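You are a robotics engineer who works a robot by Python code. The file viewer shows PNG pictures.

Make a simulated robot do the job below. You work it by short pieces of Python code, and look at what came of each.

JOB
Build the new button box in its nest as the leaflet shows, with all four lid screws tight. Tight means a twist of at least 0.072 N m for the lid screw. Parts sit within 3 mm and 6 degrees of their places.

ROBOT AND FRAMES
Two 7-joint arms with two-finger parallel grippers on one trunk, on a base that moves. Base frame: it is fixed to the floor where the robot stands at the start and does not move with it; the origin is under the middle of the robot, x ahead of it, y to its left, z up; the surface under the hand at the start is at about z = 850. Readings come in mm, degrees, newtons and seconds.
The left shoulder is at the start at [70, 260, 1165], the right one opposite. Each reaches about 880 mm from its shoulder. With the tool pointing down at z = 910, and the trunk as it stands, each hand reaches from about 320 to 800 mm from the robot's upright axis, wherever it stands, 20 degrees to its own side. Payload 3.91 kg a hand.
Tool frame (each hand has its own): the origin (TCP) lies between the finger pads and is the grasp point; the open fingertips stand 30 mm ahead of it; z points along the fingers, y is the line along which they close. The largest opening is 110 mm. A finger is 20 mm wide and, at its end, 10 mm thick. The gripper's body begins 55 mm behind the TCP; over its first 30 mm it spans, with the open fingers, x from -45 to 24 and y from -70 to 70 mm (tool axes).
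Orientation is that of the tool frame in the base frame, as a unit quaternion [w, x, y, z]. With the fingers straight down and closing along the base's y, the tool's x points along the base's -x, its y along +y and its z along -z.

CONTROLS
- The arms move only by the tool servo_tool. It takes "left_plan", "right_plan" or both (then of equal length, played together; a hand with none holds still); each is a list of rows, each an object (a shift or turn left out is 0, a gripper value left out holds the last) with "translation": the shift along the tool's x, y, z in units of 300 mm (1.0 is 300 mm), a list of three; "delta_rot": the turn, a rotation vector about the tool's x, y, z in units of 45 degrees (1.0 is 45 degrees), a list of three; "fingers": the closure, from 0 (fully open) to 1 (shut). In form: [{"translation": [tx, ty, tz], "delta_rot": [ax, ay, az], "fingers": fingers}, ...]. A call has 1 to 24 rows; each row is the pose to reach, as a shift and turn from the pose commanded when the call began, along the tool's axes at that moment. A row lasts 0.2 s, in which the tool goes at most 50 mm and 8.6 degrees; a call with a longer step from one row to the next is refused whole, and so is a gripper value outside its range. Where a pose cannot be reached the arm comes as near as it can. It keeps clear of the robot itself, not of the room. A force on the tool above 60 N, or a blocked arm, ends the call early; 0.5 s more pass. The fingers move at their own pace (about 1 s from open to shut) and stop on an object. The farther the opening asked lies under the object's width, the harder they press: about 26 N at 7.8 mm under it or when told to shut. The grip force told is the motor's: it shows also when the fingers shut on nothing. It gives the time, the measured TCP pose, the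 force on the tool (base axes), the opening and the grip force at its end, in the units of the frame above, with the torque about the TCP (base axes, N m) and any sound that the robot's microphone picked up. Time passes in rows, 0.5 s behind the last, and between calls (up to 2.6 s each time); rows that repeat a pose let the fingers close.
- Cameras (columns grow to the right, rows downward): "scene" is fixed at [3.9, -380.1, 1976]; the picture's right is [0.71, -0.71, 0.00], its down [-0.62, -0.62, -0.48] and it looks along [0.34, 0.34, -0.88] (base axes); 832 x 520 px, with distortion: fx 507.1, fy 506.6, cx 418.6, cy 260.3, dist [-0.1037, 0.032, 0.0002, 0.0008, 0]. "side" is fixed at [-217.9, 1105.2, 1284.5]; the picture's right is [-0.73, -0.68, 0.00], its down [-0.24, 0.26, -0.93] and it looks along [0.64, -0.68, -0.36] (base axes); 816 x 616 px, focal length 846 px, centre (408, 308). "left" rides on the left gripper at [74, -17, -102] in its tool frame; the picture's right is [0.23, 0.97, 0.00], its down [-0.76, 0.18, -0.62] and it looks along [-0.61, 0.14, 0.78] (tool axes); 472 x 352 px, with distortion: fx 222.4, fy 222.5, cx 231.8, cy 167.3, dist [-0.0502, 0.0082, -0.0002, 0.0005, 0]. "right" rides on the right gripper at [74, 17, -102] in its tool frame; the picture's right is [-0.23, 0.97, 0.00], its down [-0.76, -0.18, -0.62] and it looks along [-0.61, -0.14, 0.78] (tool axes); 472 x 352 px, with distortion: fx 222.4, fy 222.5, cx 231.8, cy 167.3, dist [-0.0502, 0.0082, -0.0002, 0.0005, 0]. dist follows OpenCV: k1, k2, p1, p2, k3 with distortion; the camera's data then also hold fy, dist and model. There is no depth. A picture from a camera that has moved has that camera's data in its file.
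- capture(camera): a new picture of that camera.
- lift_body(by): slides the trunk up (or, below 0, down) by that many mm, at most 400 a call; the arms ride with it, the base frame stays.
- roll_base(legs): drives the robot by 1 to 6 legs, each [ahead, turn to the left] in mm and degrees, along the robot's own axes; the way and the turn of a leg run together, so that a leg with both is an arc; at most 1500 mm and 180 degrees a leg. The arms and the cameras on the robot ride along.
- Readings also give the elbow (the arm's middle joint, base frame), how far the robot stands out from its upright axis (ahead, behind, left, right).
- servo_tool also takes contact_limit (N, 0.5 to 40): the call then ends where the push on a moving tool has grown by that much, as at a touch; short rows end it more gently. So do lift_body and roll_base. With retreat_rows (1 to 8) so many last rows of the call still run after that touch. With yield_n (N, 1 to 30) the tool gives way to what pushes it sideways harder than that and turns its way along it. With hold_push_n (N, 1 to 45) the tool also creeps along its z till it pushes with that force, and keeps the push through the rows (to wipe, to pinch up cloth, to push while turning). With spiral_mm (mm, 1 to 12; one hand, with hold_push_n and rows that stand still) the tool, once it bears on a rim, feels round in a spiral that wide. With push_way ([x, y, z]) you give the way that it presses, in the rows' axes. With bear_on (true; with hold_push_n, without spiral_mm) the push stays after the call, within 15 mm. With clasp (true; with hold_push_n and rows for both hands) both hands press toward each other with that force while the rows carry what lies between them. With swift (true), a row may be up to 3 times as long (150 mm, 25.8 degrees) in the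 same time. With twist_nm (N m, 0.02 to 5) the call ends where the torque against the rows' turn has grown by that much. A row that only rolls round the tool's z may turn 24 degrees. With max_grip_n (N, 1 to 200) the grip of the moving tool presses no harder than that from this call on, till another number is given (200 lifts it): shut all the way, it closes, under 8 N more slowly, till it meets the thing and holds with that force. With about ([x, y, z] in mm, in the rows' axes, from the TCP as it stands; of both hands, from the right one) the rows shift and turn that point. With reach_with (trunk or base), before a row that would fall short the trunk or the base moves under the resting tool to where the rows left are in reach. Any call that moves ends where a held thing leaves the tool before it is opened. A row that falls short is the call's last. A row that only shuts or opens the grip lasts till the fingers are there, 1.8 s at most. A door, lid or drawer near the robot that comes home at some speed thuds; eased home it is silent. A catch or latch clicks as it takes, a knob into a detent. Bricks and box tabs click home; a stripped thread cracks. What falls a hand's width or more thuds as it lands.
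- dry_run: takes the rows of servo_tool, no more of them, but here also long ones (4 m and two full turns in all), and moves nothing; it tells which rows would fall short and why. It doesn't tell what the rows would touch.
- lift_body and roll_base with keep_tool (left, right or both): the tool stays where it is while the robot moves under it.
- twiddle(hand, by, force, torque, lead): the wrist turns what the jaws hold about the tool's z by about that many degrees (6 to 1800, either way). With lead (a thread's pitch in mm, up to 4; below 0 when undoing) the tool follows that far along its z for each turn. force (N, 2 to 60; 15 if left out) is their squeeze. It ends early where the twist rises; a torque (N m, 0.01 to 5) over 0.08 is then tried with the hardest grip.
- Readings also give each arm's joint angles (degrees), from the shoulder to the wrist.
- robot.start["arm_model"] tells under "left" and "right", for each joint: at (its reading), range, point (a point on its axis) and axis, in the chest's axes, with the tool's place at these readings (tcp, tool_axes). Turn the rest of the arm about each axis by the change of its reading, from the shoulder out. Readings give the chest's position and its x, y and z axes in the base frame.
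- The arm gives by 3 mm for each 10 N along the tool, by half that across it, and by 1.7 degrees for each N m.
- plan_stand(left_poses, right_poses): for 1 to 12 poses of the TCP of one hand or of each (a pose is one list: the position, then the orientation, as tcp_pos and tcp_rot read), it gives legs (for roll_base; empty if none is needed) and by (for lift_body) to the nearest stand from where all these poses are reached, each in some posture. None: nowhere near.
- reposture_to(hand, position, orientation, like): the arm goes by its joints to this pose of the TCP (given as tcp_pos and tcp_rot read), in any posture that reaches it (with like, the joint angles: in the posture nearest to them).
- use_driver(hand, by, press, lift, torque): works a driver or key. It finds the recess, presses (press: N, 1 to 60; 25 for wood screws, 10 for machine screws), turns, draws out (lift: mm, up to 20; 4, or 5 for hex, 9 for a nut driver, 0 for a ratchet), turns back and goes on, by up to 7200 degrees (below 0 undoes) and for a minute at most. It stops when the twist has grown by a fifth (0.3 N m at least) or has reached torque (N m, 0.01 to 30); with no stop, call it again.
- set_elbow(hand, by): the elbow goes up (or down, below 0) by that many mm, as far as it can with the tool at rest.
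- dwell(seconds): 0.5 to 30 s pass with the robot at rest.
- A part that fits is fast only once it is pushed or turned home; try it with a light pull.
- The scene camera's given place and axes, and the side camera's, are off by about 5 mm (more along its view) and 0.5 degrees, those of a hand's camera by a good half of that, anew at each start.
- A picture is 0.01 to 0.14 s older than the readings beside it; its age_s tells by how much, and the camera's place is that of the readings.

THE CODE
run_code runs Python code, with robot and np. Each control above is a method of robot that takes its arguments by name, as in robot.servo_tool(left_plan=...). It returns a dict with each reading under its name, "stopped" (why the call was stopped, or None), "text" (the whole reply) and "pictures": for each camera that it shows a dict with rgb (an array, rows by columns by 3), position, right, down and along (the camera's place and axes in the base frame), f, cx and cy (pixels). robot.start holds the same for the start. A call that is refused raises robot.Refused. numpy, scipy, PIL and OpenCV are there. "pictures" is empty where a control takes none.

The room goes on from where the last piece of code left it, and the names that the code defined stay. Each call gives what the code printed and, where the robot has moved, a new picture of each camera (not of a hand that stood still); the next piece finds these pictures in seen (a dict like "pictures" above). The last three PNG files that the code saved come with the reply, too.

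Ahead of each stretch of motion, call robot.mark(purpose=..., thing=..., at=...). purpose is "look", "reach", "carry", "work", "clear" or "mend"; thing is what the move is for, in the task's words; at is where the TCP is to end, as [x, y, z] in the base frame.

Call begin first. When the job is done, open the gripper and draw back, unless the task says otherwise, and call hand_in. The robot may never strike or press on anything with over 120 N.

Request:
begin()

```text
The code runs in /workdir/runs/start0.
t: 0.0
left_tcp_pos: [373.1, 498.7, 1125.0]
left_tcp_rot: [0.0, 0.0, 1.0, 0.0]
left_contact_force: [0.1, 0.3, 0.2]
left_torque: [0.0, 0.01, 0.0]
left_gripper_width: 110.0
left_finger_force: 0.0
left_joint angles: [-5.2, 134.1, 6.6, 115.2, -67.2, 38.6, 128.1]
left_elbow: [124.4, 527.0, 1425.8]
right_tcp_pos: [316.7, 15.0, 1143.3]
right_tcp_rot: [0.0, 0.0, 1.0, 0.0]
right_contact_force: [0.0, 1.0, 0.2]
right_torque: [0.05, -0.03, 0.02]
right_gripper_width: 109.9
right_finger_force: 0.0
right_joint angles: [126.6, -0.5, -75.7, 115.9, -83.6, 38.3, -146.7]
right_elbow: [368.6, -225.1, 1397.2]
trunk travel left (down, up): [-675.0, 265.0]
robot x, y, heading: [-2.2, -1.2, -0.0]
stands out: [453.0, 284.0, 611.0, 323.0]
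chest position: [0.5, 0.0, 1164.6]
chest axes: [[1.0, 0.0, -0.0001], [0.0, 1.0, -0.0002], [0.0001, 0.0002, 1.0]]
at 0 s; pictures: scene, right, left, side
```

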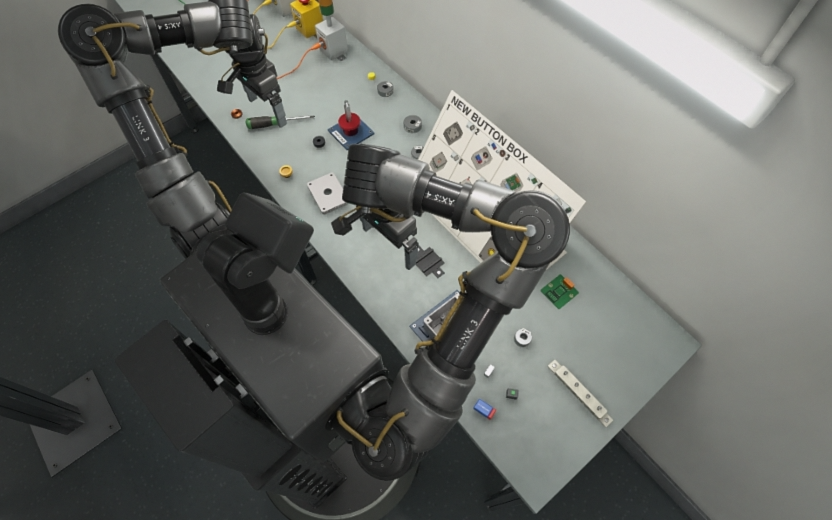

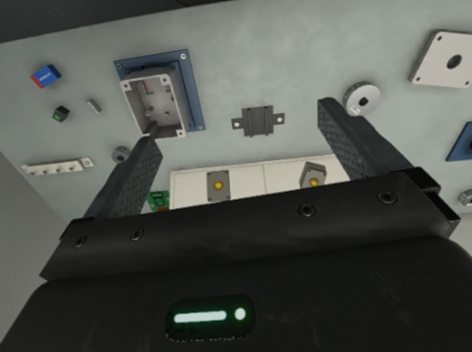

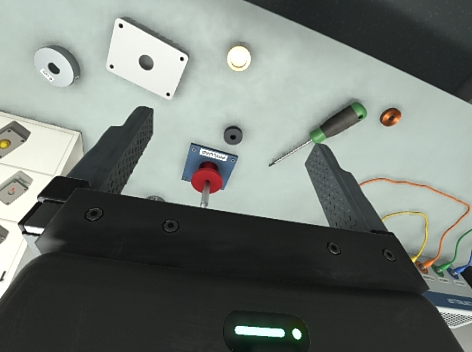

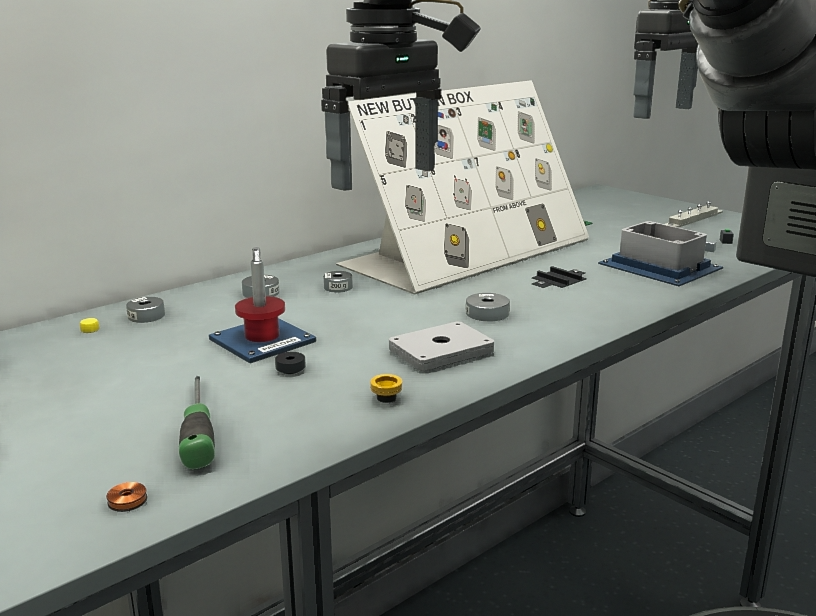

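```python
import cv2, numpy as np
from PIL import Image
print(robot.start.keys())
P=robot.start['pictures']
for k,v in P.items():
    print(k,{a:(b if a!='rgb' else b.shape) for a,b in v.items()})
def crop(pic,x0,y0,x1,y1,s,name):
    im=pic['rgb'] if isinstance(pic,dict) else pic
    c=cv2.resize(np.ascontiguousarray(im[y0:y1,x0:x1]),None,fx=s,fy=s,interpolation=cv2.INTER_CUBIC)
    Image.fromarray(c).save(name)
crop(P['side'],330,70,610,300,4,'a.png')
crop(P['scene'],400,80,640,440,3,'b.png')
print(robot.start['arm_model'])
print([m for m in dir(robot) if not m.startswith('_')])
```

```text
dict_keys(['stopped', 'text', 't', 'left_tcp_pos', 'left_tcp_rot', 'left_contact_force', 'left_torque', 'left_gripper_width', 'left_finger_force', 'left_joint angles', 'left_elbow', 'right_tcp_pos', 'right_tcp_rot', 'right_contact_force', 'right_torque', 'right_gripper_width', 'right_finger_force', 'right_joint angles', 'right_elbow', 'trunk travel left (down, up)', 'robot x, y, heading', 'stands out', 'chest position', 'chest axes', 'pictures', 'arm_model'])
scene {'position': array([   3.9, -380.1, 1976. ]), 'right': array([ 0.708 , -0.7062,  0.    ]), 'down': array([-0.6196, -0.6212, -0.4797]), 'along': array([ 0.3388,  0.3396, -0.8774]), 'f': 507.1, 'cx': 418.6, 'cy': 260.3, 'fy': 506.6, 'dist': array([-0.1037,  0.032 ,  0.0002,  0.0008,  0.    ]), 'model': 'radial', 'age_s': 0.038, 'rgb': (520, 832, 3)}
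right {'position': array([ 243.6,   32.8, 1248.3]), 'right': array([2.266e-01, 9.740e-01, 3.000e-04]), 'down': array([ 0.7614, -0.1773,  0.6237]), 'along': array([ 0.6074, -0.1412, -0.7818]), 'f': 222.4, 'cx': 231.8, 'cy': 167.3, 'fy': 222.5, 'dist': array([-0.0502,  0.0082, -0.0002,  0.0005,  0.    ]), 'model': 'radial', 'age_s': 0.048, 'rgb': (352, 472, 3)}
left {'position': array([ 299.5,  481.2, 1228. ]), 'right': array([-0.2271,  0.9739, -0.001 ]), 'down': array([0.7627, 0.1784, 0.6217]), 'along': array([ 0.6057,  0.1405, -0.7832]), 'f': 222.4, 'cx': 231.8, 'cy': 167.3, 'fy': 222.5, 'dist': array([-0.0502,  0.0082, -0.0002,  0.0005,  0.    ]), 'model': 'radial', 'age_s': 0.033, 'rgb': (352, 472, 3)}
side {'position': array([-217.9, 1105.2, 1284.5]), 'right': array([-0.7328, -0.6804,  0.    ]), 'down': array([-0.2433,  0.262 , -0.9339]), 'along': array([ 0.6355, -0.6844, -0.3575]), 'f': 846.2, 'cx': 408.0, 'cy': 308.0, 'age_s': 0.044, 'rgb': (616, 816, 3)}
{'left': {'at': [-5.15, 134.13, 6.56, 115.23, -67.22, 38.64, 128.06], 'range': [[-66.0, 170.0], [-23.0, 147.0], [-147.0, 147.0], [2.0, 144.0], [-84.0, 84.0], [-115.0, 115.0], [-172.0, 172.0]], 'point': [[69.9, 187.5, 0.1], [69.9, 259.9, 0.1], [76.9, 341.4, 78.9], [124.4, 529.0, 262.4], [342.4, 460.4, 211.6], [372.2, 498.5, 151.0], [372.2, 498.5, 96.0]], 'axis': [[0.0, -1.0, -0.0002], [0.996, 0.0, -0.0897], [-0.0625, -0.7176, -0.6936], [0.0498, 0.6919, -0.7203], [-0.4814, -0.6153, -0.6243], [-0.7876, 0.6162, -0.0001], [0.0001, 0.0002, 1.0]], 'slides': [False, False, False, False, False, False, False], 'tcp': [372.2, 498.4, -39.0], 'tool_axes': [[-1.0, -0.0003, 0.0001], [-0.0003, 1.0, -0.0002], [-0.0001, -0.0002, -1.0]]}, 'right': {'at': [126.57, -0.54, -75.73, 115.86, -83.65, 38.32, -146.65], 'range': [[-66.0, 170.0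], [-23.0, 147.0], [-147.0, 147.0], [2.0, 144.0], [-84.0, 84.0], [-115.0, 115.0], [-172.0, 172.0]], 'point': [[69.9, -188.0, 0.0], [69.9, -260.4, 0.0], [161.0, -259.4, 67.7], [368.9, -226.8, 231.5], [275.8, -12.0, 230.6], [315.9, 14.4, 169.8], [315.9, 14.4, 114.8]], 'axis': [[0.0, -1.0, -0.0002], [0.5959, 0.0002, -0.8031], [0.803, 0.0093, 0.5959], [-0.5756, -0.2466, 0.7796], [0.6553, 0.4311, 0.6202], [-0.5498, 0.8353, 0.0002], [0.0, 0.0003, -1.0]], 'slides': [False, False, False, False, False, False, False], 'tcp': [315.9, 14.5, -20.2], 'tool_axes': [[-1.0, -0.0001, 0.0], [-0.0001, 1.0, 0.0003], [0.0, 0.0003, -1.0]]}}
['Refused', 'start']
at 0 s; pictures: a.png, b.png
```

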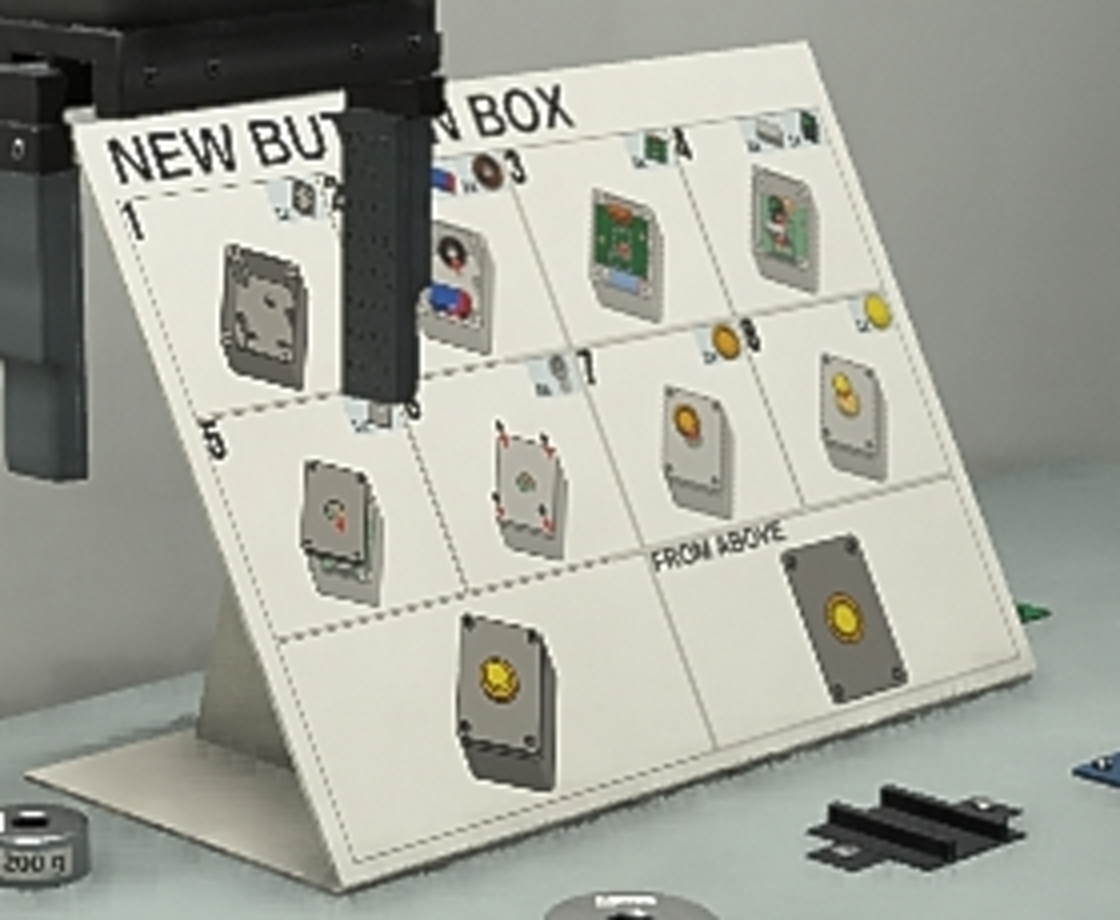

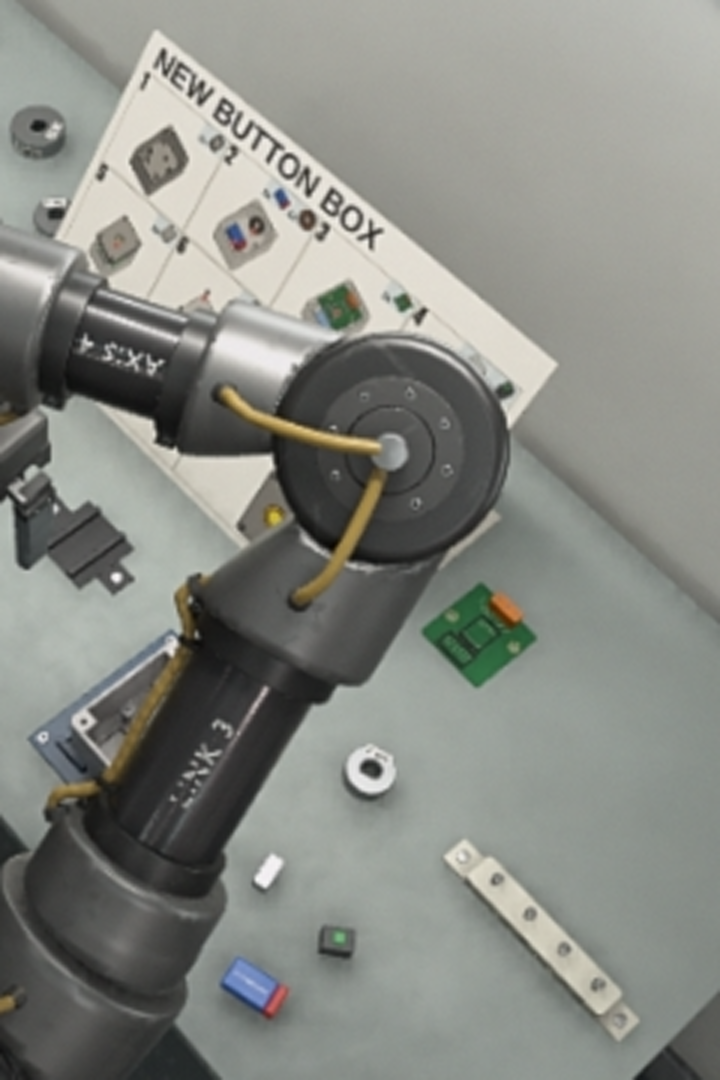

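```python
from scipy.spatial.transform import Rotation as Rot
def Kd(p):
    K=np.array([[p['f'],0,p['cx']],[0,p.get('fy',p['f']),p['cy']],[0,0,1.]])
    d=np.array(p.get('dist',np.zeros(5)),float)
    return K,d
def camR(p):
    M=np.stack([p['right'],p['down'],p['along']],1)
    U,_,Vt=np.linalg.svd(M); return U@Vt
def ray(p,u,v):
    K,d=Kd(p)
    xy=cv2.undistortPointsIter(np.array([[[u,v]]],float),K,d,None,None,(cv2.TERM_CRITERIA_COUNT|cv2.TERM_CRITERIA_EPS,50,1e-9))[0,0]
    r=camR(p)@np.array([xy[0],xy[1],1.]); return np.array(p['position'],float),r/np.linalg.norm(r)
def onz(p,u,v,z):
    o,r=ray(p,u,v); return o+r*(z-o[2])/r[2]
def proj(p,X):
    K,d=Kd(p); X=np.atleast_2d(np.array(X,float))
    c=(X-p['position'])@camR(p)
    return cv2.projectPoints(c,np.zeros(3),np.zeros(3),K,d)[0][:,0]
def tri(obs):
    A=np.zeros((3,3));b=np.zeros(3);rs=[]
    for p,u,v in obs:
        o,r=ray(p,u,v);M=np.eye(3)-np.outer(r,r);A+=M;b+=M@o;rs.append((o,r))
    X=np.linalg.solve(A,b)
    return X,[round(float(np.linalg.norm(np.cross(X-o,r))),2) for o,r in rs]
np.set_printoptions(precision=2,suppress=True,linewidth=160)
S0=P
sc=P['scene'];sd=P['side'];R0=P['right'];L0=P['left']
for n,o in dict(lidhole=[(sc,327,191),(sd,441,339),(L0,146,62),(R0,454,62)],
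  collar=[(sc,286,171),(sd,386,381),(L0,239,56)],
  cap=[(sc,371,75),(sd,90,322)],
  coil=[(sc,237,114),(sd,127,492),(L0,391,116)],
  ring=[(sc,319,141),(sd,290,357),(L0,233,134)],
  switch=[(sc,512,392),(sd,727,232),(R0,59,113)],
  ).items(): print(n,tri(o))
for n,uv in dict(board=(560,291),batt=(485,409),white=(489,370),s1=(566,373),s4=(600,408),leafTL=(452,90),leafTR=(585,201)).items(): print(n,onz(sc,*uv,860))
print(tri([(sc,452,90),(sd,348,100)]),tri([(sc,585,201),(sd,532,81)]))
print(onz(sd,415,292,850),onz(sd,589,238,850))
crop(P['right'],0,30,300,230,4,'a.png')
crop(P['side'],560,180,780,300,5,'b.png')
crop(P['left'],90,0,420,220,4,'c.png')
```

```text
lidhole (array([406.36, 371.72, 872.34]), [1.09, 2.7, 1.68, 3.38])
collar (array([368.57, 506.72, 876.46]), [1.88, 2.21, 1.35])
cap (array([798.09, 630.21, 867.26]), [0.65, 0.65])
coil (array([401.63, 802.81, 862.39]), [0.72, 1.56, 1.59])
ring (array([503.45, 529.93, 870.84]), [1.58, 3.16, 3.65])
switch (array([ 342.51, -326.1 ,  873.53]), [4.36, 7.03, 7.57])
board [ 619.19 -253.01  860.  ]
batt [ 276.04 -312.2   860.  ]
white [ 347.85 -260.1   860.  ]
s1 [ 465.44 -389.51  860.  ]
s4 [ 455.51 -492.93  860.  ]
leafTL [936.44 407.48 860.  ]
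leafTR [ 884.2  -136.95  860.  ]
(array([ 719.65,  224.35, 1122.25]), [2.05, 2.05]) (array([ 681.21, -192.56, 1120.7 ]), [2.26, 2.26])
[592.65 216.71 850.  ] [ 555.47 -215.07  850.  ]
at 0 s; pictures: a.png, b.png, c.png
```

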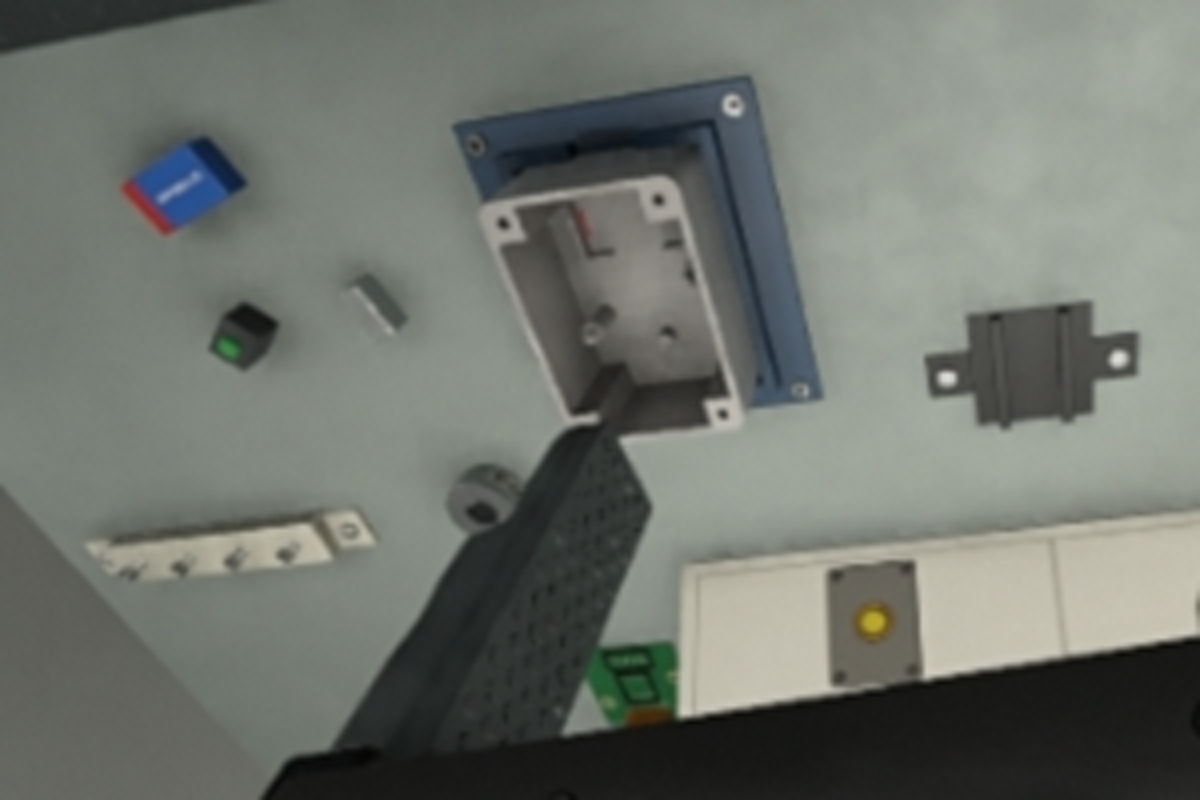

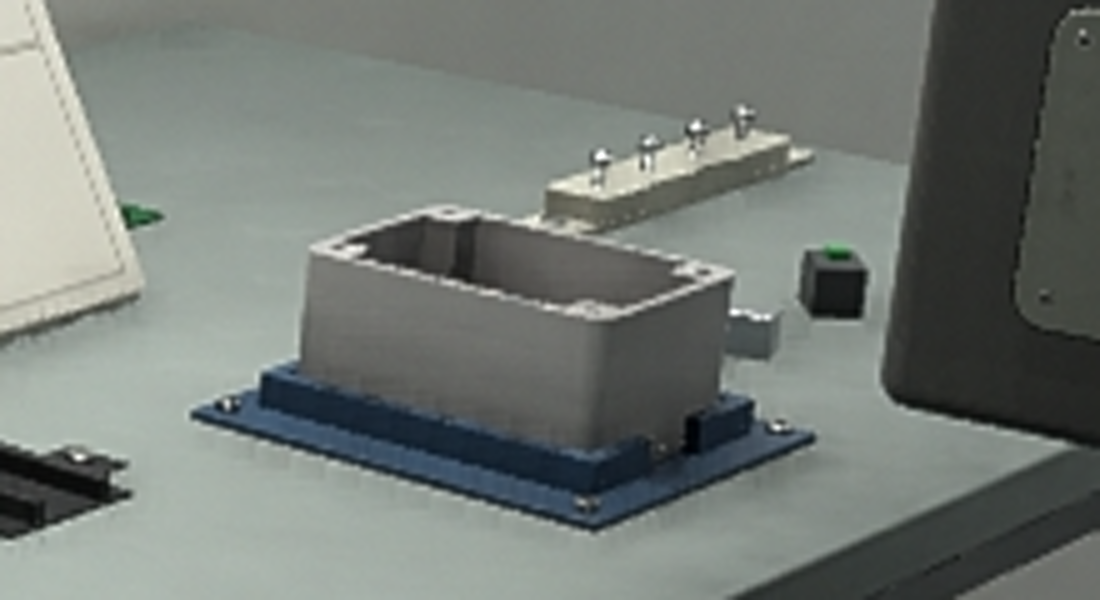

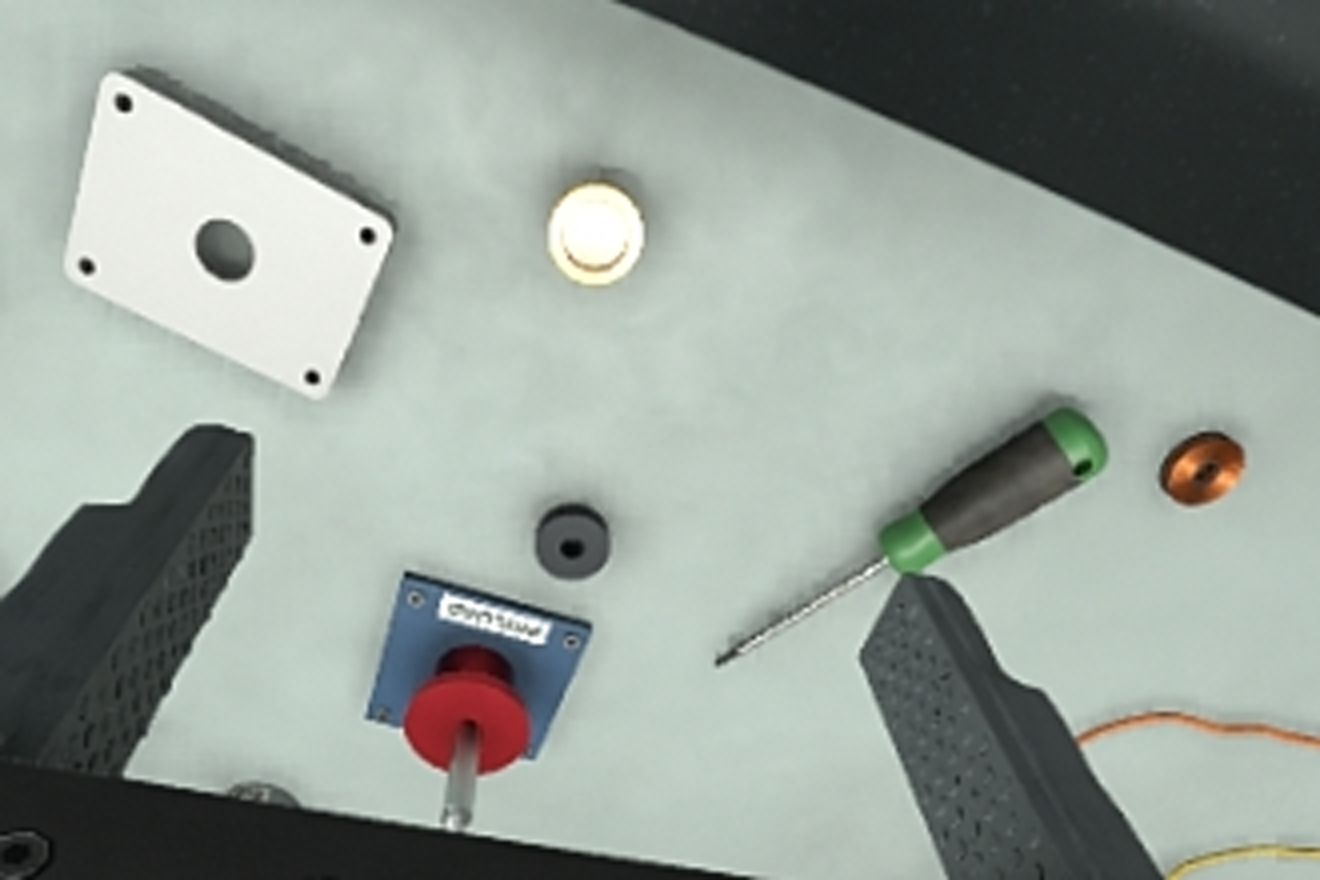

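```python
import time
def cap(cam,n=1):
    ims=[]
    for i in range(n):
        r=robot.capture(camera=cam)
        p=r['pictures'][cam]; ims.append(p['rgb'].astype(np.float32))
    p=dict(p); p['rgb']=np.clip(np.mean(ims,0)+.5,0,255).astype(np.uint8); p['t']=r.get('t')
    return p,r
t0=time.time()
sdA,r=cap('side',4); print(r['text']); scA,r=cap('scene',4); print(r['text'],time.time()-t0)
def rect(p,O,U,V,w,h,s,name=None):
    # plane image: origin O, right U, down V, size w x h mm, s px/mm
    xs,ys=np.meshgrid((np.arange(int(w*s))+.5)/s,(np.arange(int(h*s))+.5)/s)
    X=np.array(O,float)+xs[...,None]*np.array(U,float)+ys[...,None]*np.array(V,float)
    K,d=Kd(p); c=(X-p['position'])@camR(p)
    x=c[...,0]/c[...,2];y=c[...,1]/c[...,2];r2=x*x+y*y
    k=1+d[0]*r2+d[1]*r2*r2+d[4]*r2**3
    u=K[0,0]*(x*k+2*d[2]*x*y+d[3]*(r2+2*x*x))+K[0,2]; v=K[1,1]*(y*k+d[2]*(r2+2*y*y)+2*d[3]*x*y)+K[1,2]
    u[c[...,2]<=0]=-10
    im=cv2.remap(p['rgb'],u.astype(np.float32),v.astype(np.float32),cv2.INTER_CUBIC)
    if name: Image.fromarray(im).save(name)
    return im
src=np.float32([[348,100],[531.5,80],[589,238],[415,292]]);dst=np.float32([[0,0],[1260,0],[1260,891],[0,891]])
Image.fromarray(cv2.warpPerspective(sdA['rgb'],cv2.getPerspectiveTransform(src,dst),(1260,891),flags=cv2.INTER_CUBIC)).save('a.png')
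crop(scA,190,0,450,230,4,'b.png')
crop(sdA,60,230,530,530,3,'c.png')
```

```text
taken
taken 6.7802464962005615
at 0 s; pictures: a.png, b.png, c.png
```

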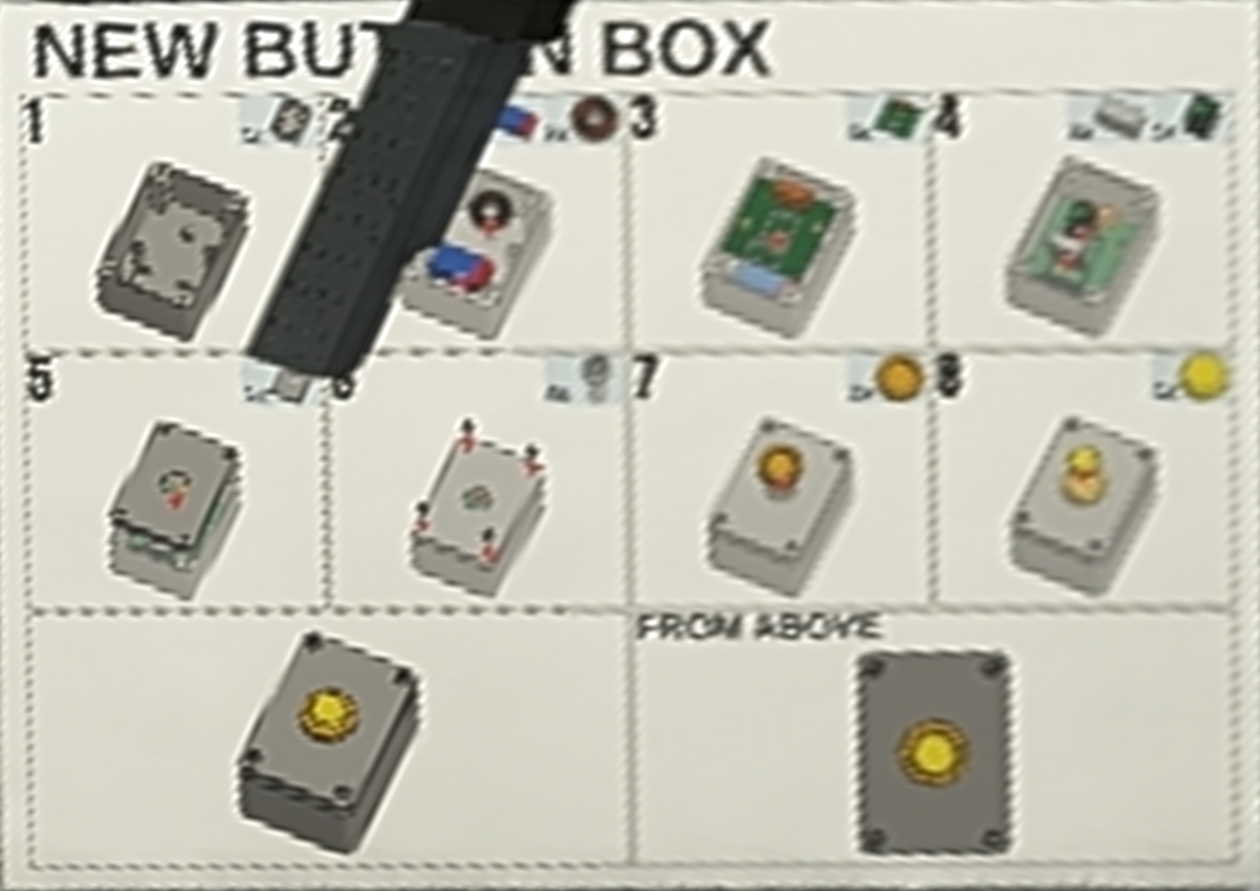

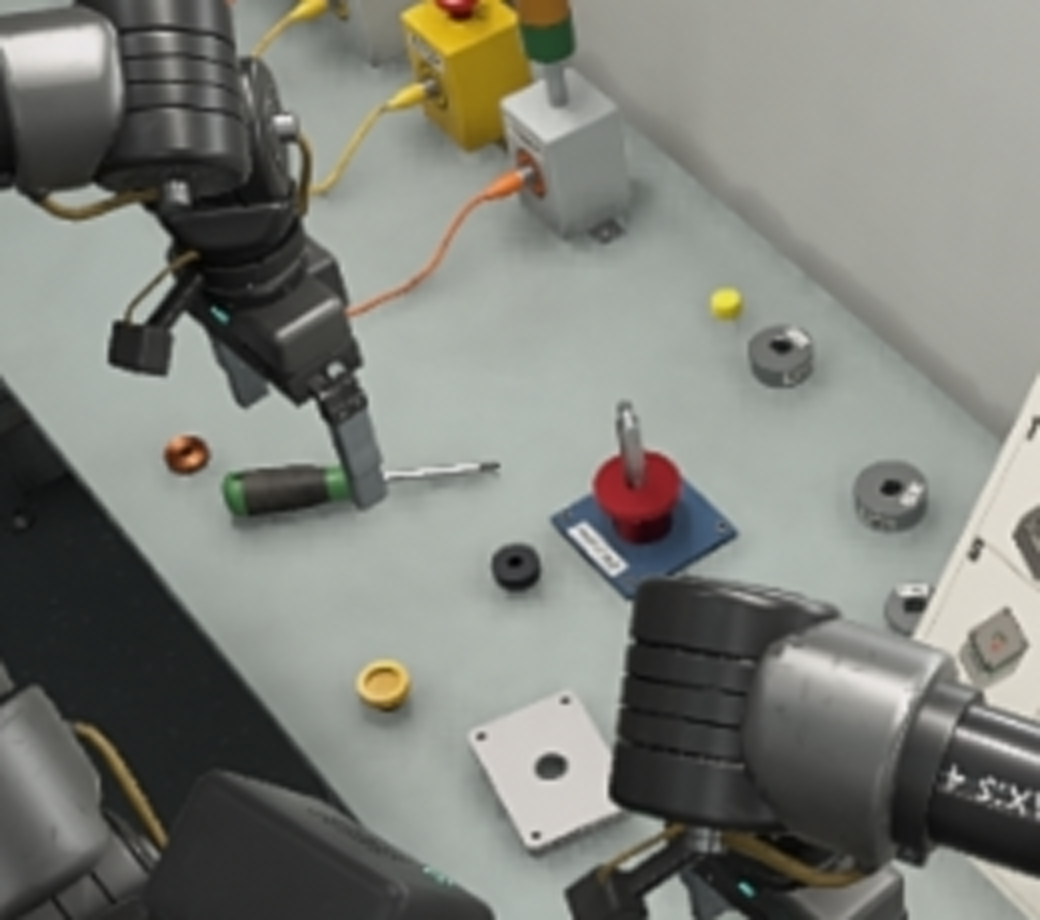

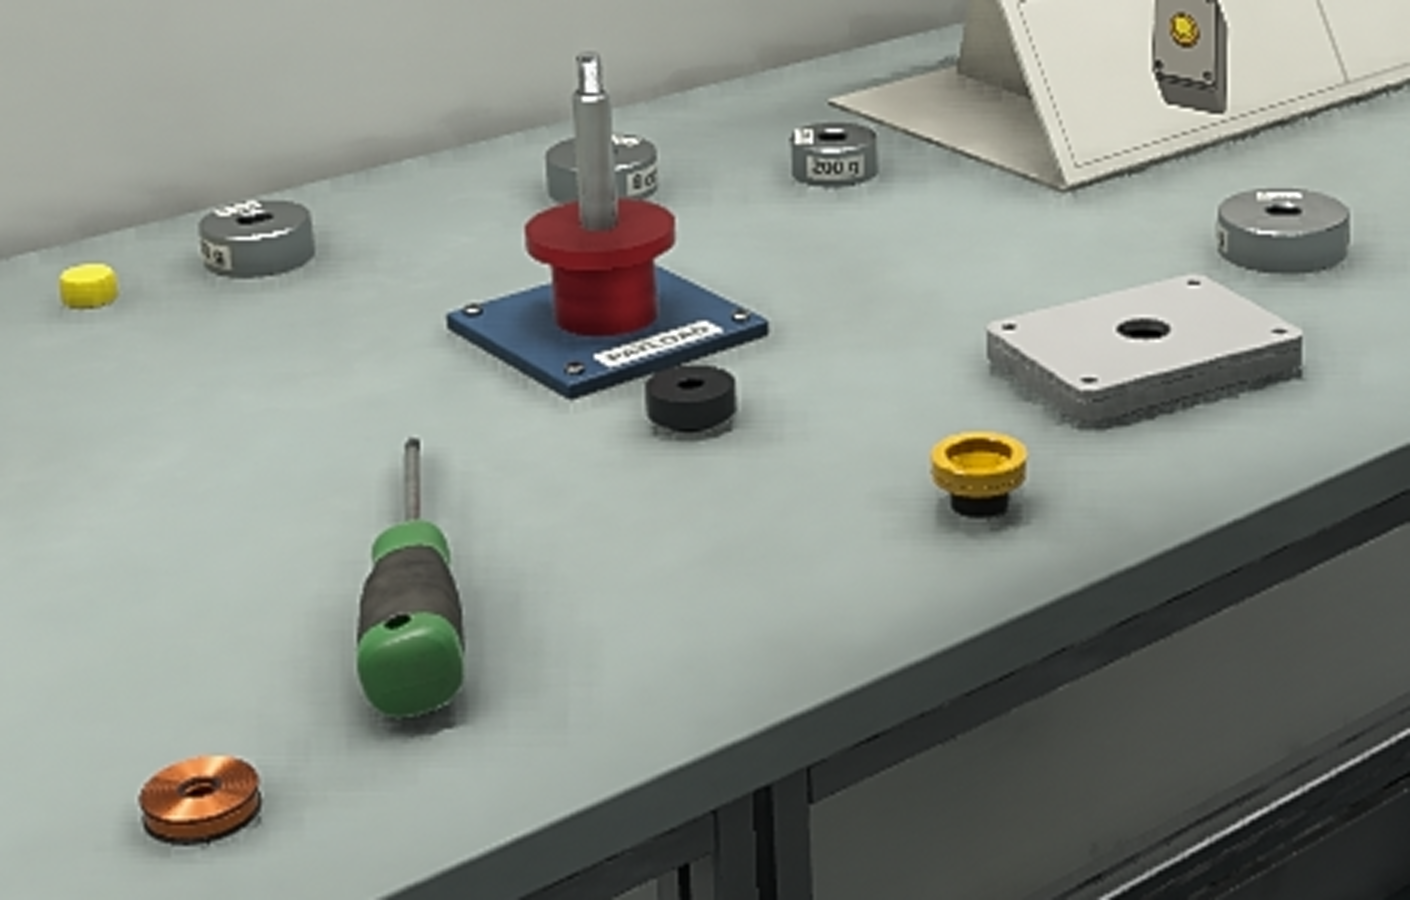

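```python
from scipy.spatial.transform import Slerp
from scipy.interpolate import PchipInterpolator
ST=dict(robot.start)
def q2R(q): return Rot.from_quat([q[1],q[2],q[3],q[0]])
def R2q(R):
    q=R.as_quat(); return [float(q[3]),float(q[0]),float(q[1]),float(q[2])]
def meas(h): return np.array(ST[h+'_tcp_pos'],float),q2R(ST[h+'_tcp_rot'])
CMD={h:meas(h) for h in('left','right')}
OPEN={'left':110.,'right':110.}
DOWN=q2R([0,0,1,0])
def Rz(a): return Rot.from_euler('z',a,degrees=True)
def Ry(a): return Rot.from_euler('y',a,degrees=True)
def Rx(a): return Rot.from_euler('x',a,degrees=True)
def ori(yaw=0,tilt=0,roll=0):
    # tilt>0 : fingers lean ahead (away from camera side)
    return Rz(yaw)*Ry(-tilt)*DOWN*Rz(roll)
def path(h,wps,blend=40):
    # dense path through waypoints (pos,R,opening or None) with rounded corners; returns arrays
    p0,R0_=CMD[h]; ps=[p0];Rs=[R0_];os_=[OPEN[h]]
    for w in wps:
        ps.append(np.array(w[0],float)); Rs.append(w[1] if len(w)>1 and w[1] is not None else Rs[-1]); os_.append(w[2] if len(w)>2 and w[2] is not None else os_[-1])
    seg=[max(np.linalg.norm(ps[i+1]-ps[i]),np.degrees((Rs[i].inv()*Rs[i+1]).magnitude())*50/8.6,1e-3) for i in range(len(ps)-1)]
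    s=np.r_[0,np.cumsum(seg)]; sl=Slerp(s,Rot.concatenate(Rs)); ps=np.array(ps)
    def lin(t):
        t=min(max(t,0),s[-1]); return np.array([np.interp(t,s,ps[:,k]) for k in range(3)]),sl(t)
    def f(t):
        p,R=lin(t)
        for i in range(1,len(s)-1):
            b=min(blend,seg[i-1]*.5,seg[i]*.5)
            if abs(t-s[i])<b:
                u=(t-s[i]+b)/(2*b);(pa,Ra),(pb,Rb)=lin(s[i]-b),lin(s[i]+b)
                p=(1-u)**2*pa+2*u*(1-u)*ps[i]+u*u*pb
                R=Rs[i]*Rot.from_rotvec((1-u)**2*(Rs[i].inv()*Ra).as_rotvec()+u*u*(Rs[i].inv()*Rb).as_rotvec())
        return p,R,float(np.interp(t,s,os_))
    return f,s[-1]
def prof(L,v):
    for n in range(1,400):
        w=np.array([min(1,(i+1)/2.5,(n-i)/2.5) for i in range(n)])
        if L*w.max()/w.sum()<=v: return np.cumsum(w)/w.sum()
def rows_of(h,poses,fing=True):
    p0,R0_=CMD[h]; out=[]
    for p,R,o in poses:
        r={'translation':(R0_.inv().apply(p-p0)/300).tolist(),'delta_rot':(np.degrees((R0_.inv()*R).as_rotvec())/45).tolist()}
        if fing and o is not None: r['fingers']=float(np.clip(1-o/110,0,1))
        out.append(r)
    return out
def show(r,hs=('left','right')):
    print('t',r.get('t'),'stopped:',r.get('stopped'))
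    for h in hs:
        p,R=meas(h); e=np.degrees((R*CMD[h][1].inv()).as_rotvec())
        print(' ',h,'pos',p,'err',p-CMD[h][0],'rerr',e,'F',r[h+'_contact_force'],'T',r[h+'_torque'],'w',r[h+'_gripper_width'],'gf',r[h+'_finger_force'],'\n    J',r[h+'_joint angles'])
    known=('t:','left_','right_','trunk travel','robot x','stands out','chest ')
    for l in r['text'].split('\n'):
        if not l.startswith(known) or 'mean' in l: print('  >',l)
LOG=[]
def upd(r):
    ST.update({k:v for k,v in r.items() if k!='pictures'}); LOG.append(r); return r
def plan(left=None,right=None,v=45,blend=40,hold=0):
    W={h:w for h,w in(('left',left),('right',right)) if w}
    F={h:path(h,w,blend) for h,w in W.items()}
    u=prof(max(L for f,L in F.values()),v)
    u=np.r_[u,np.ones(hold)]
    return {h:[f(x*L) for x in u] for h,(f,L) in F.items()},{h:any(len(x)>2 and x[2] is not None for x in w) for h,w in W.items()}
def dry(left=None,right=None,v=45,blend=40):
    PP,fg=plan(left,right,v,blend); n=len(next(iter(PP.values())))
    idx=np.unique(np.round(np.linspace(0,n-1,min(n,24))).astype(int))
    r=robot.dry_run(**{h+'_plan':rows_of(h,[PP[h][i] for i in idx],fg[h]) for h in PP}); print(n,'rows:',r['text']); return r
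def move(left=None,right=None,v=45,blend=40,hold=0,quiet=False,**kw):
    PP,fg=plan(left,right,v,blend,hold); n=len(next(iter(PP.values())))
    k=int(np.ceil(n/24)); cuts=np.round(np.linspace(0,n,k+1)).astype(int)
    for a,b in zip(cuts[:-1],cuts[1:]):
        r=upd(robot.servo_tool(**{h+'_plan':rows_of(h,PP[h][a:b],fg[h]) for h in PP},**kw))
        for h in PP:
            CMD[h]=PP[h][b-1][:2]
            if fg[h]: OPEN[h]=PP[h][b-1][2]
        if r['stopped']: break
    if not quiet or r['stopped']: show(r,list(PP))
    if r['stopped'] or 'hold_push_n' in kw or 'yield_n' in kw:
        for h in PP: CMD[h]=meas(h)
    return r
Rl=ori(-5,47)
dry(right=[([622,-15,1118],Rl)])
```

```text
9 rows: every row is in reach
at 0 s; pictures: scene, side
```

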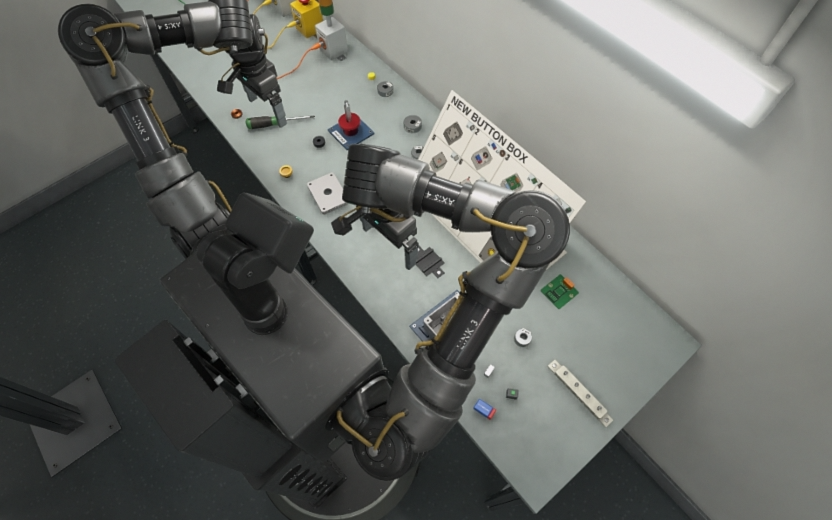

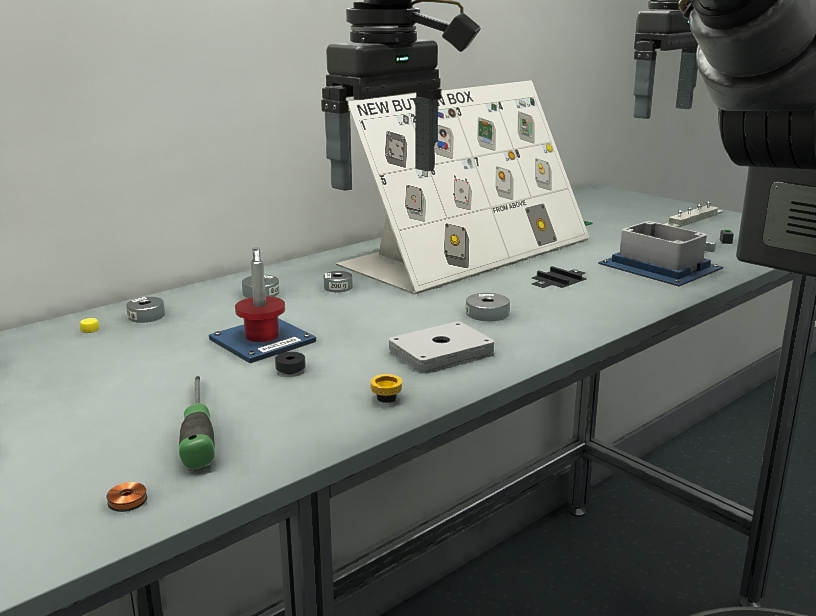

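```python
HC={}
for h in('left','right'):
    p=S0[h]; tp=np.array(robot.start[h+'_tcp_pos']); R=q2R(robot.start[h+'_tcp_rot'])
    HC[h]=(R.inv().apply(p['position']-tp),R.inv().as_matrix()@camR(p)); print(h,HC[h])
def vcam(h,tp,R,base=None):
    p=dict(base or S0[h]); M=R.as_matrix()@HC[h][1]
    p.update(position=np.array(tp)+R.apply(HC[h][0]),right=M[:,0],down=M[:,1],along=M[:,2]); return p
LO=np.array([720,224,1122.]);LU=np.array([-.09,-.996,0]);LV=np.array([-.42,.038,-.907]);LN=np.cross(LV,LU);print(LN)
pts={'p1':(58,83),'p2':(160,83),'i2':(195,40),'p3':(260,83),'p4':(360,83),'i4':(400,40),'p5':(58,170),'p6':(160,170),'p7':(260,170),'p8':(360,170)}
for tp,R in [([622,-15,1118],ori(-5,47)),([632,-45,1130],ori(-5,47)),([630,-50,1125],ori(-5,47))]:
    c=vcam('right',tp,R)
    print({k:proj(c,LO+u*LU+v*LV)[0].round().tolist() for k,(u,v) in pts.items()},'cam dist',(c['position']-LO)@LN,'tip',[(tp+R.apply([-10,s*60,30])-LO)@LN for s in(1,-1)])
```

```text
left (array([  73.6,  -17.5, -103. ]), array([[ 0.23, -0.76, -0.61],
       [ 0.97,  0.18,  0.14],
       [ 0.  , -0.62,  0.78]]))
right (array([  73.1,   17.8, -105. ]), array([[-0.23, -0.76, -0.61],
       [ 0.97, -0.18, -0.14],
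       [-0.  , -0.62,  0.78]]))
[-0.9   0.08  0.42]
{'p1': [479.0, 18.0], 'p2': [336.0, 49.0], 'i2': [296.0, 114.0], 'p3': [208.0, 78.0], 'p4': [99.0, 106.0], 'i4': [81.0, 160.0], 'p5': [506.0, -156.0], 'p6': [324.0, -95.0], 'p7': [178.0, -50.0], 'p8': [57.0, -6.0]} cam dist 189.90794423325994 tip [np.float64(35.85741006653321), np.float64(35.547172198398236)]
{'p1': [541.0, -25.0], 'p2': [379.0, 13.0], 'i2': [333.0, 87.0], 'p3': [239.0, 46.0], 'p4': [118.0, 79.0], 'i4': [96.0, 139.0], 'p5': [637.0, -286.0], 'p6': [377.0, -155.0], 'p7': [211.0, -99.0], 'p8': [74.0, -48.0]} cam dist 183.48620423325997 tip [np.float64(29.43567006653321), np.float64(29.125432198398233)]
{'p1': [550.0, -18.0], 'p2': [388.0, 20.0], 'i2': [341.0, 93.0], 'p3': [247.0, 52.0], 'p4': [125.0, 84.0], 'i4': [103.0, 144.0], 'p5': [649.0, -275.0], 'p6': [387.0, -147.0], 'p7': [220.0, -92.0], 'p8': [83.0, -43.0]} cam dist 182.77609823325994 tip [np.float64(28.725564066533213), np.float64(28.415326198398237)]
at 0 s; pictures: none, as the robot has not moved
```

```python
robot.mark(purpose='look',thing='leaflet',at=[626,-15,1114])
r=move(right=[([626,-15,1114],Rl)])
print(r['text'])
lf,_=cap('right',6)
rect(lf,LO+90*LU+10*LV,LU,LV,330,125,4.5,'a.png')
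rect(lf,LO+100*LU+20*LV,LU,LV,120,100,9,'b.png');
```

```text
t 2.4 stopped: None
  right pos [ 623.4  -15.8 1115. ] err [-2.6 -0.8  1. ] rerr [-0.05 -0.07  0.23] F [0.0, 0.8, 0.6] T [0.01, 0.02, -0.01] w 109.9 gf 0.1 
    J [131.1, -5.3, -120.8, 94.7, -63.8, -7.6, -166.9]
  > right joints allow a turn about the tool's z of: [340.0, -10.0]
t: 2.4
left_tcp_pos: [373.2, 499.0, 1124.8]
left_tcp_rot: [0.0, 0.0, 1.0, -0.001]
left_contact_force: [-0.4, 0.2, 0.0]
left_torque: [-0.03, 0.01, -0.01]
left_gripper_width: 110.0
left_finger_force: 0.0
left_joint angles: [-5.2, 134.1, 6.5, 115.2, -67.2, 38.6, 128.0]
left_elbow: [123.8, 529.3, 1424.2]
right_tcp_pos: [623.4, -15.8, 1115.0]
right_tcp_rot: [0.399, 0.038, 0.916, -0.017]
right_contact_force: [0.0, 0.8, 0.6]
right_torque: [0.01, 0.02, -0.01]
right_gripper_width: 109.9
right_finger_force: 0.1
right_joint angles: [131.1, -5.3, -120.8, 94.7, -63.8, -7.6, -166.9]
right_elbow: [362.9, -199.6, 1398.2]
right joints allow a turn about the tool's z of: [340.0, -10.0]
trunk travel left (down, up): [-675.0, 265.0]
robot x, y, heading: [-2.2, -1.2, -0.0]
stands out: [657.0, 284.0, 611.0, 323.0]
chest position: [0.5, 0.0, 1164.9]
chest axes: [[1.0, 0.0, 0.0], [0.0, 1.0, -0.0003], [0.0, 0.0003, 1.0]]
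at 2 s; pictures: scene, right, side, a.png, b.png
```

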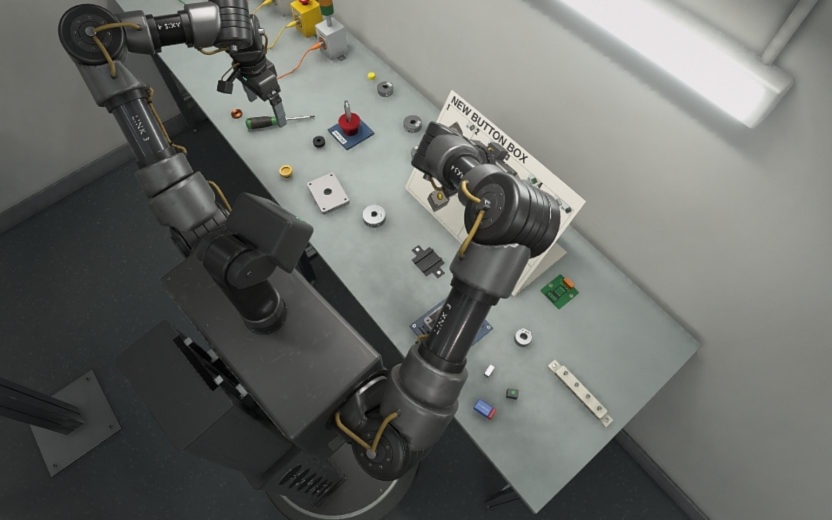

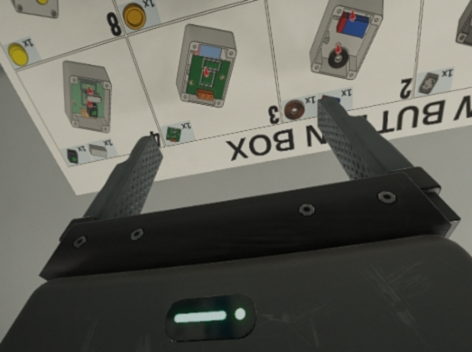

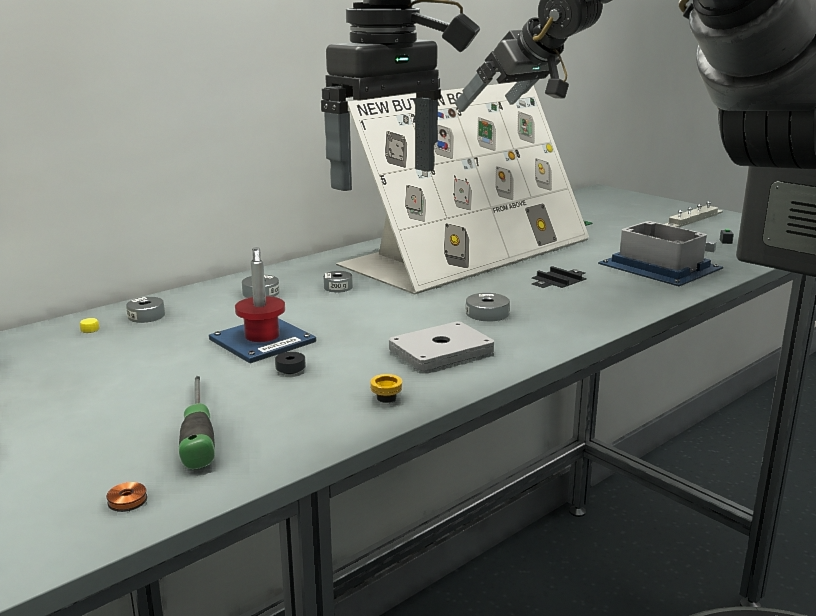

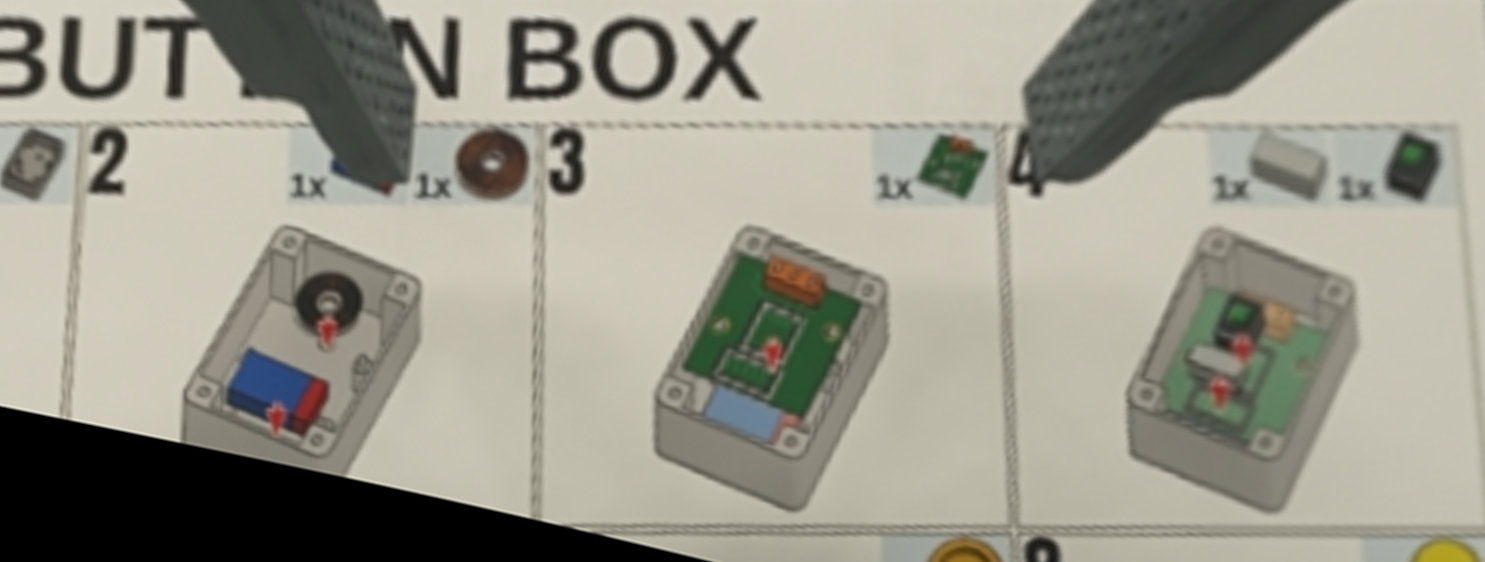

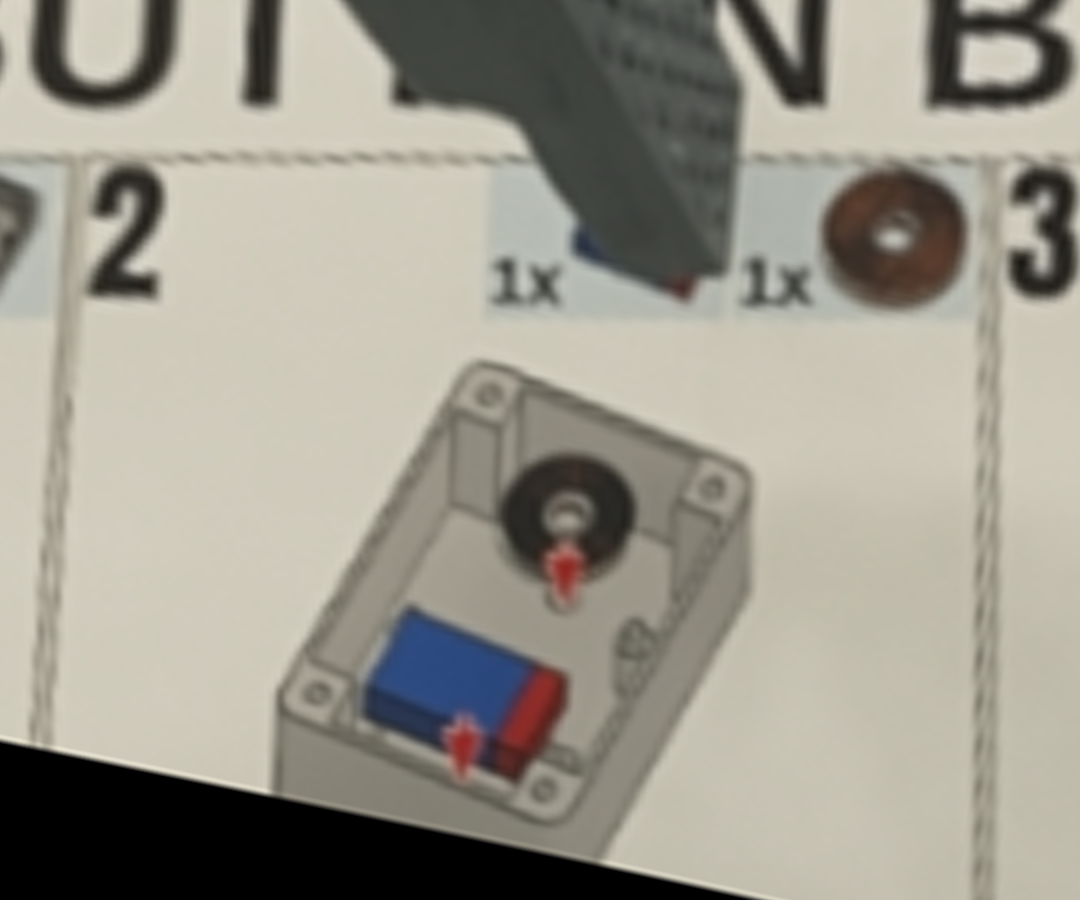

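```python
lf,_=cap('right',12)
def gam(im,g=.6): return (255*(im/255.)**g).astype(np.uint8)
a=gam(rect(lf,LO+148*LU+62*LV,LU,LV,32,32,16)); b=gam(rect(lf,LO+184*LU+31*LV,LU,LV,32,32,16))
c=cv2.resize(sdA['rgb'][464:528,95:159],None,fx=8,fy=8,interpolation=cv2.INTER_CUBIC); d=gam(cv2.resize(sdA['rgb'][331:395,258:322],None,fx=8,fy=8,interpolation=cv2.INTER_CUBIC))
Image.fromarray(np.vstack([np.hstack([a,b]),np.hstack([c,d])])).save('a.png')
Image.fromarray(np.hstack([rect(lf,LO+230*LU+55*LV,LU,LV,64,72,12),rect(lf,LO+335*LU+55*LV,LU,LV,64,72,12)])).save('b.png')
rect(lf,LO+280*LU+35*LV,LU,LV,140,25,11,'c.png');
```

```text
at 2 s; pictures: a.png, b.png, c.png
```

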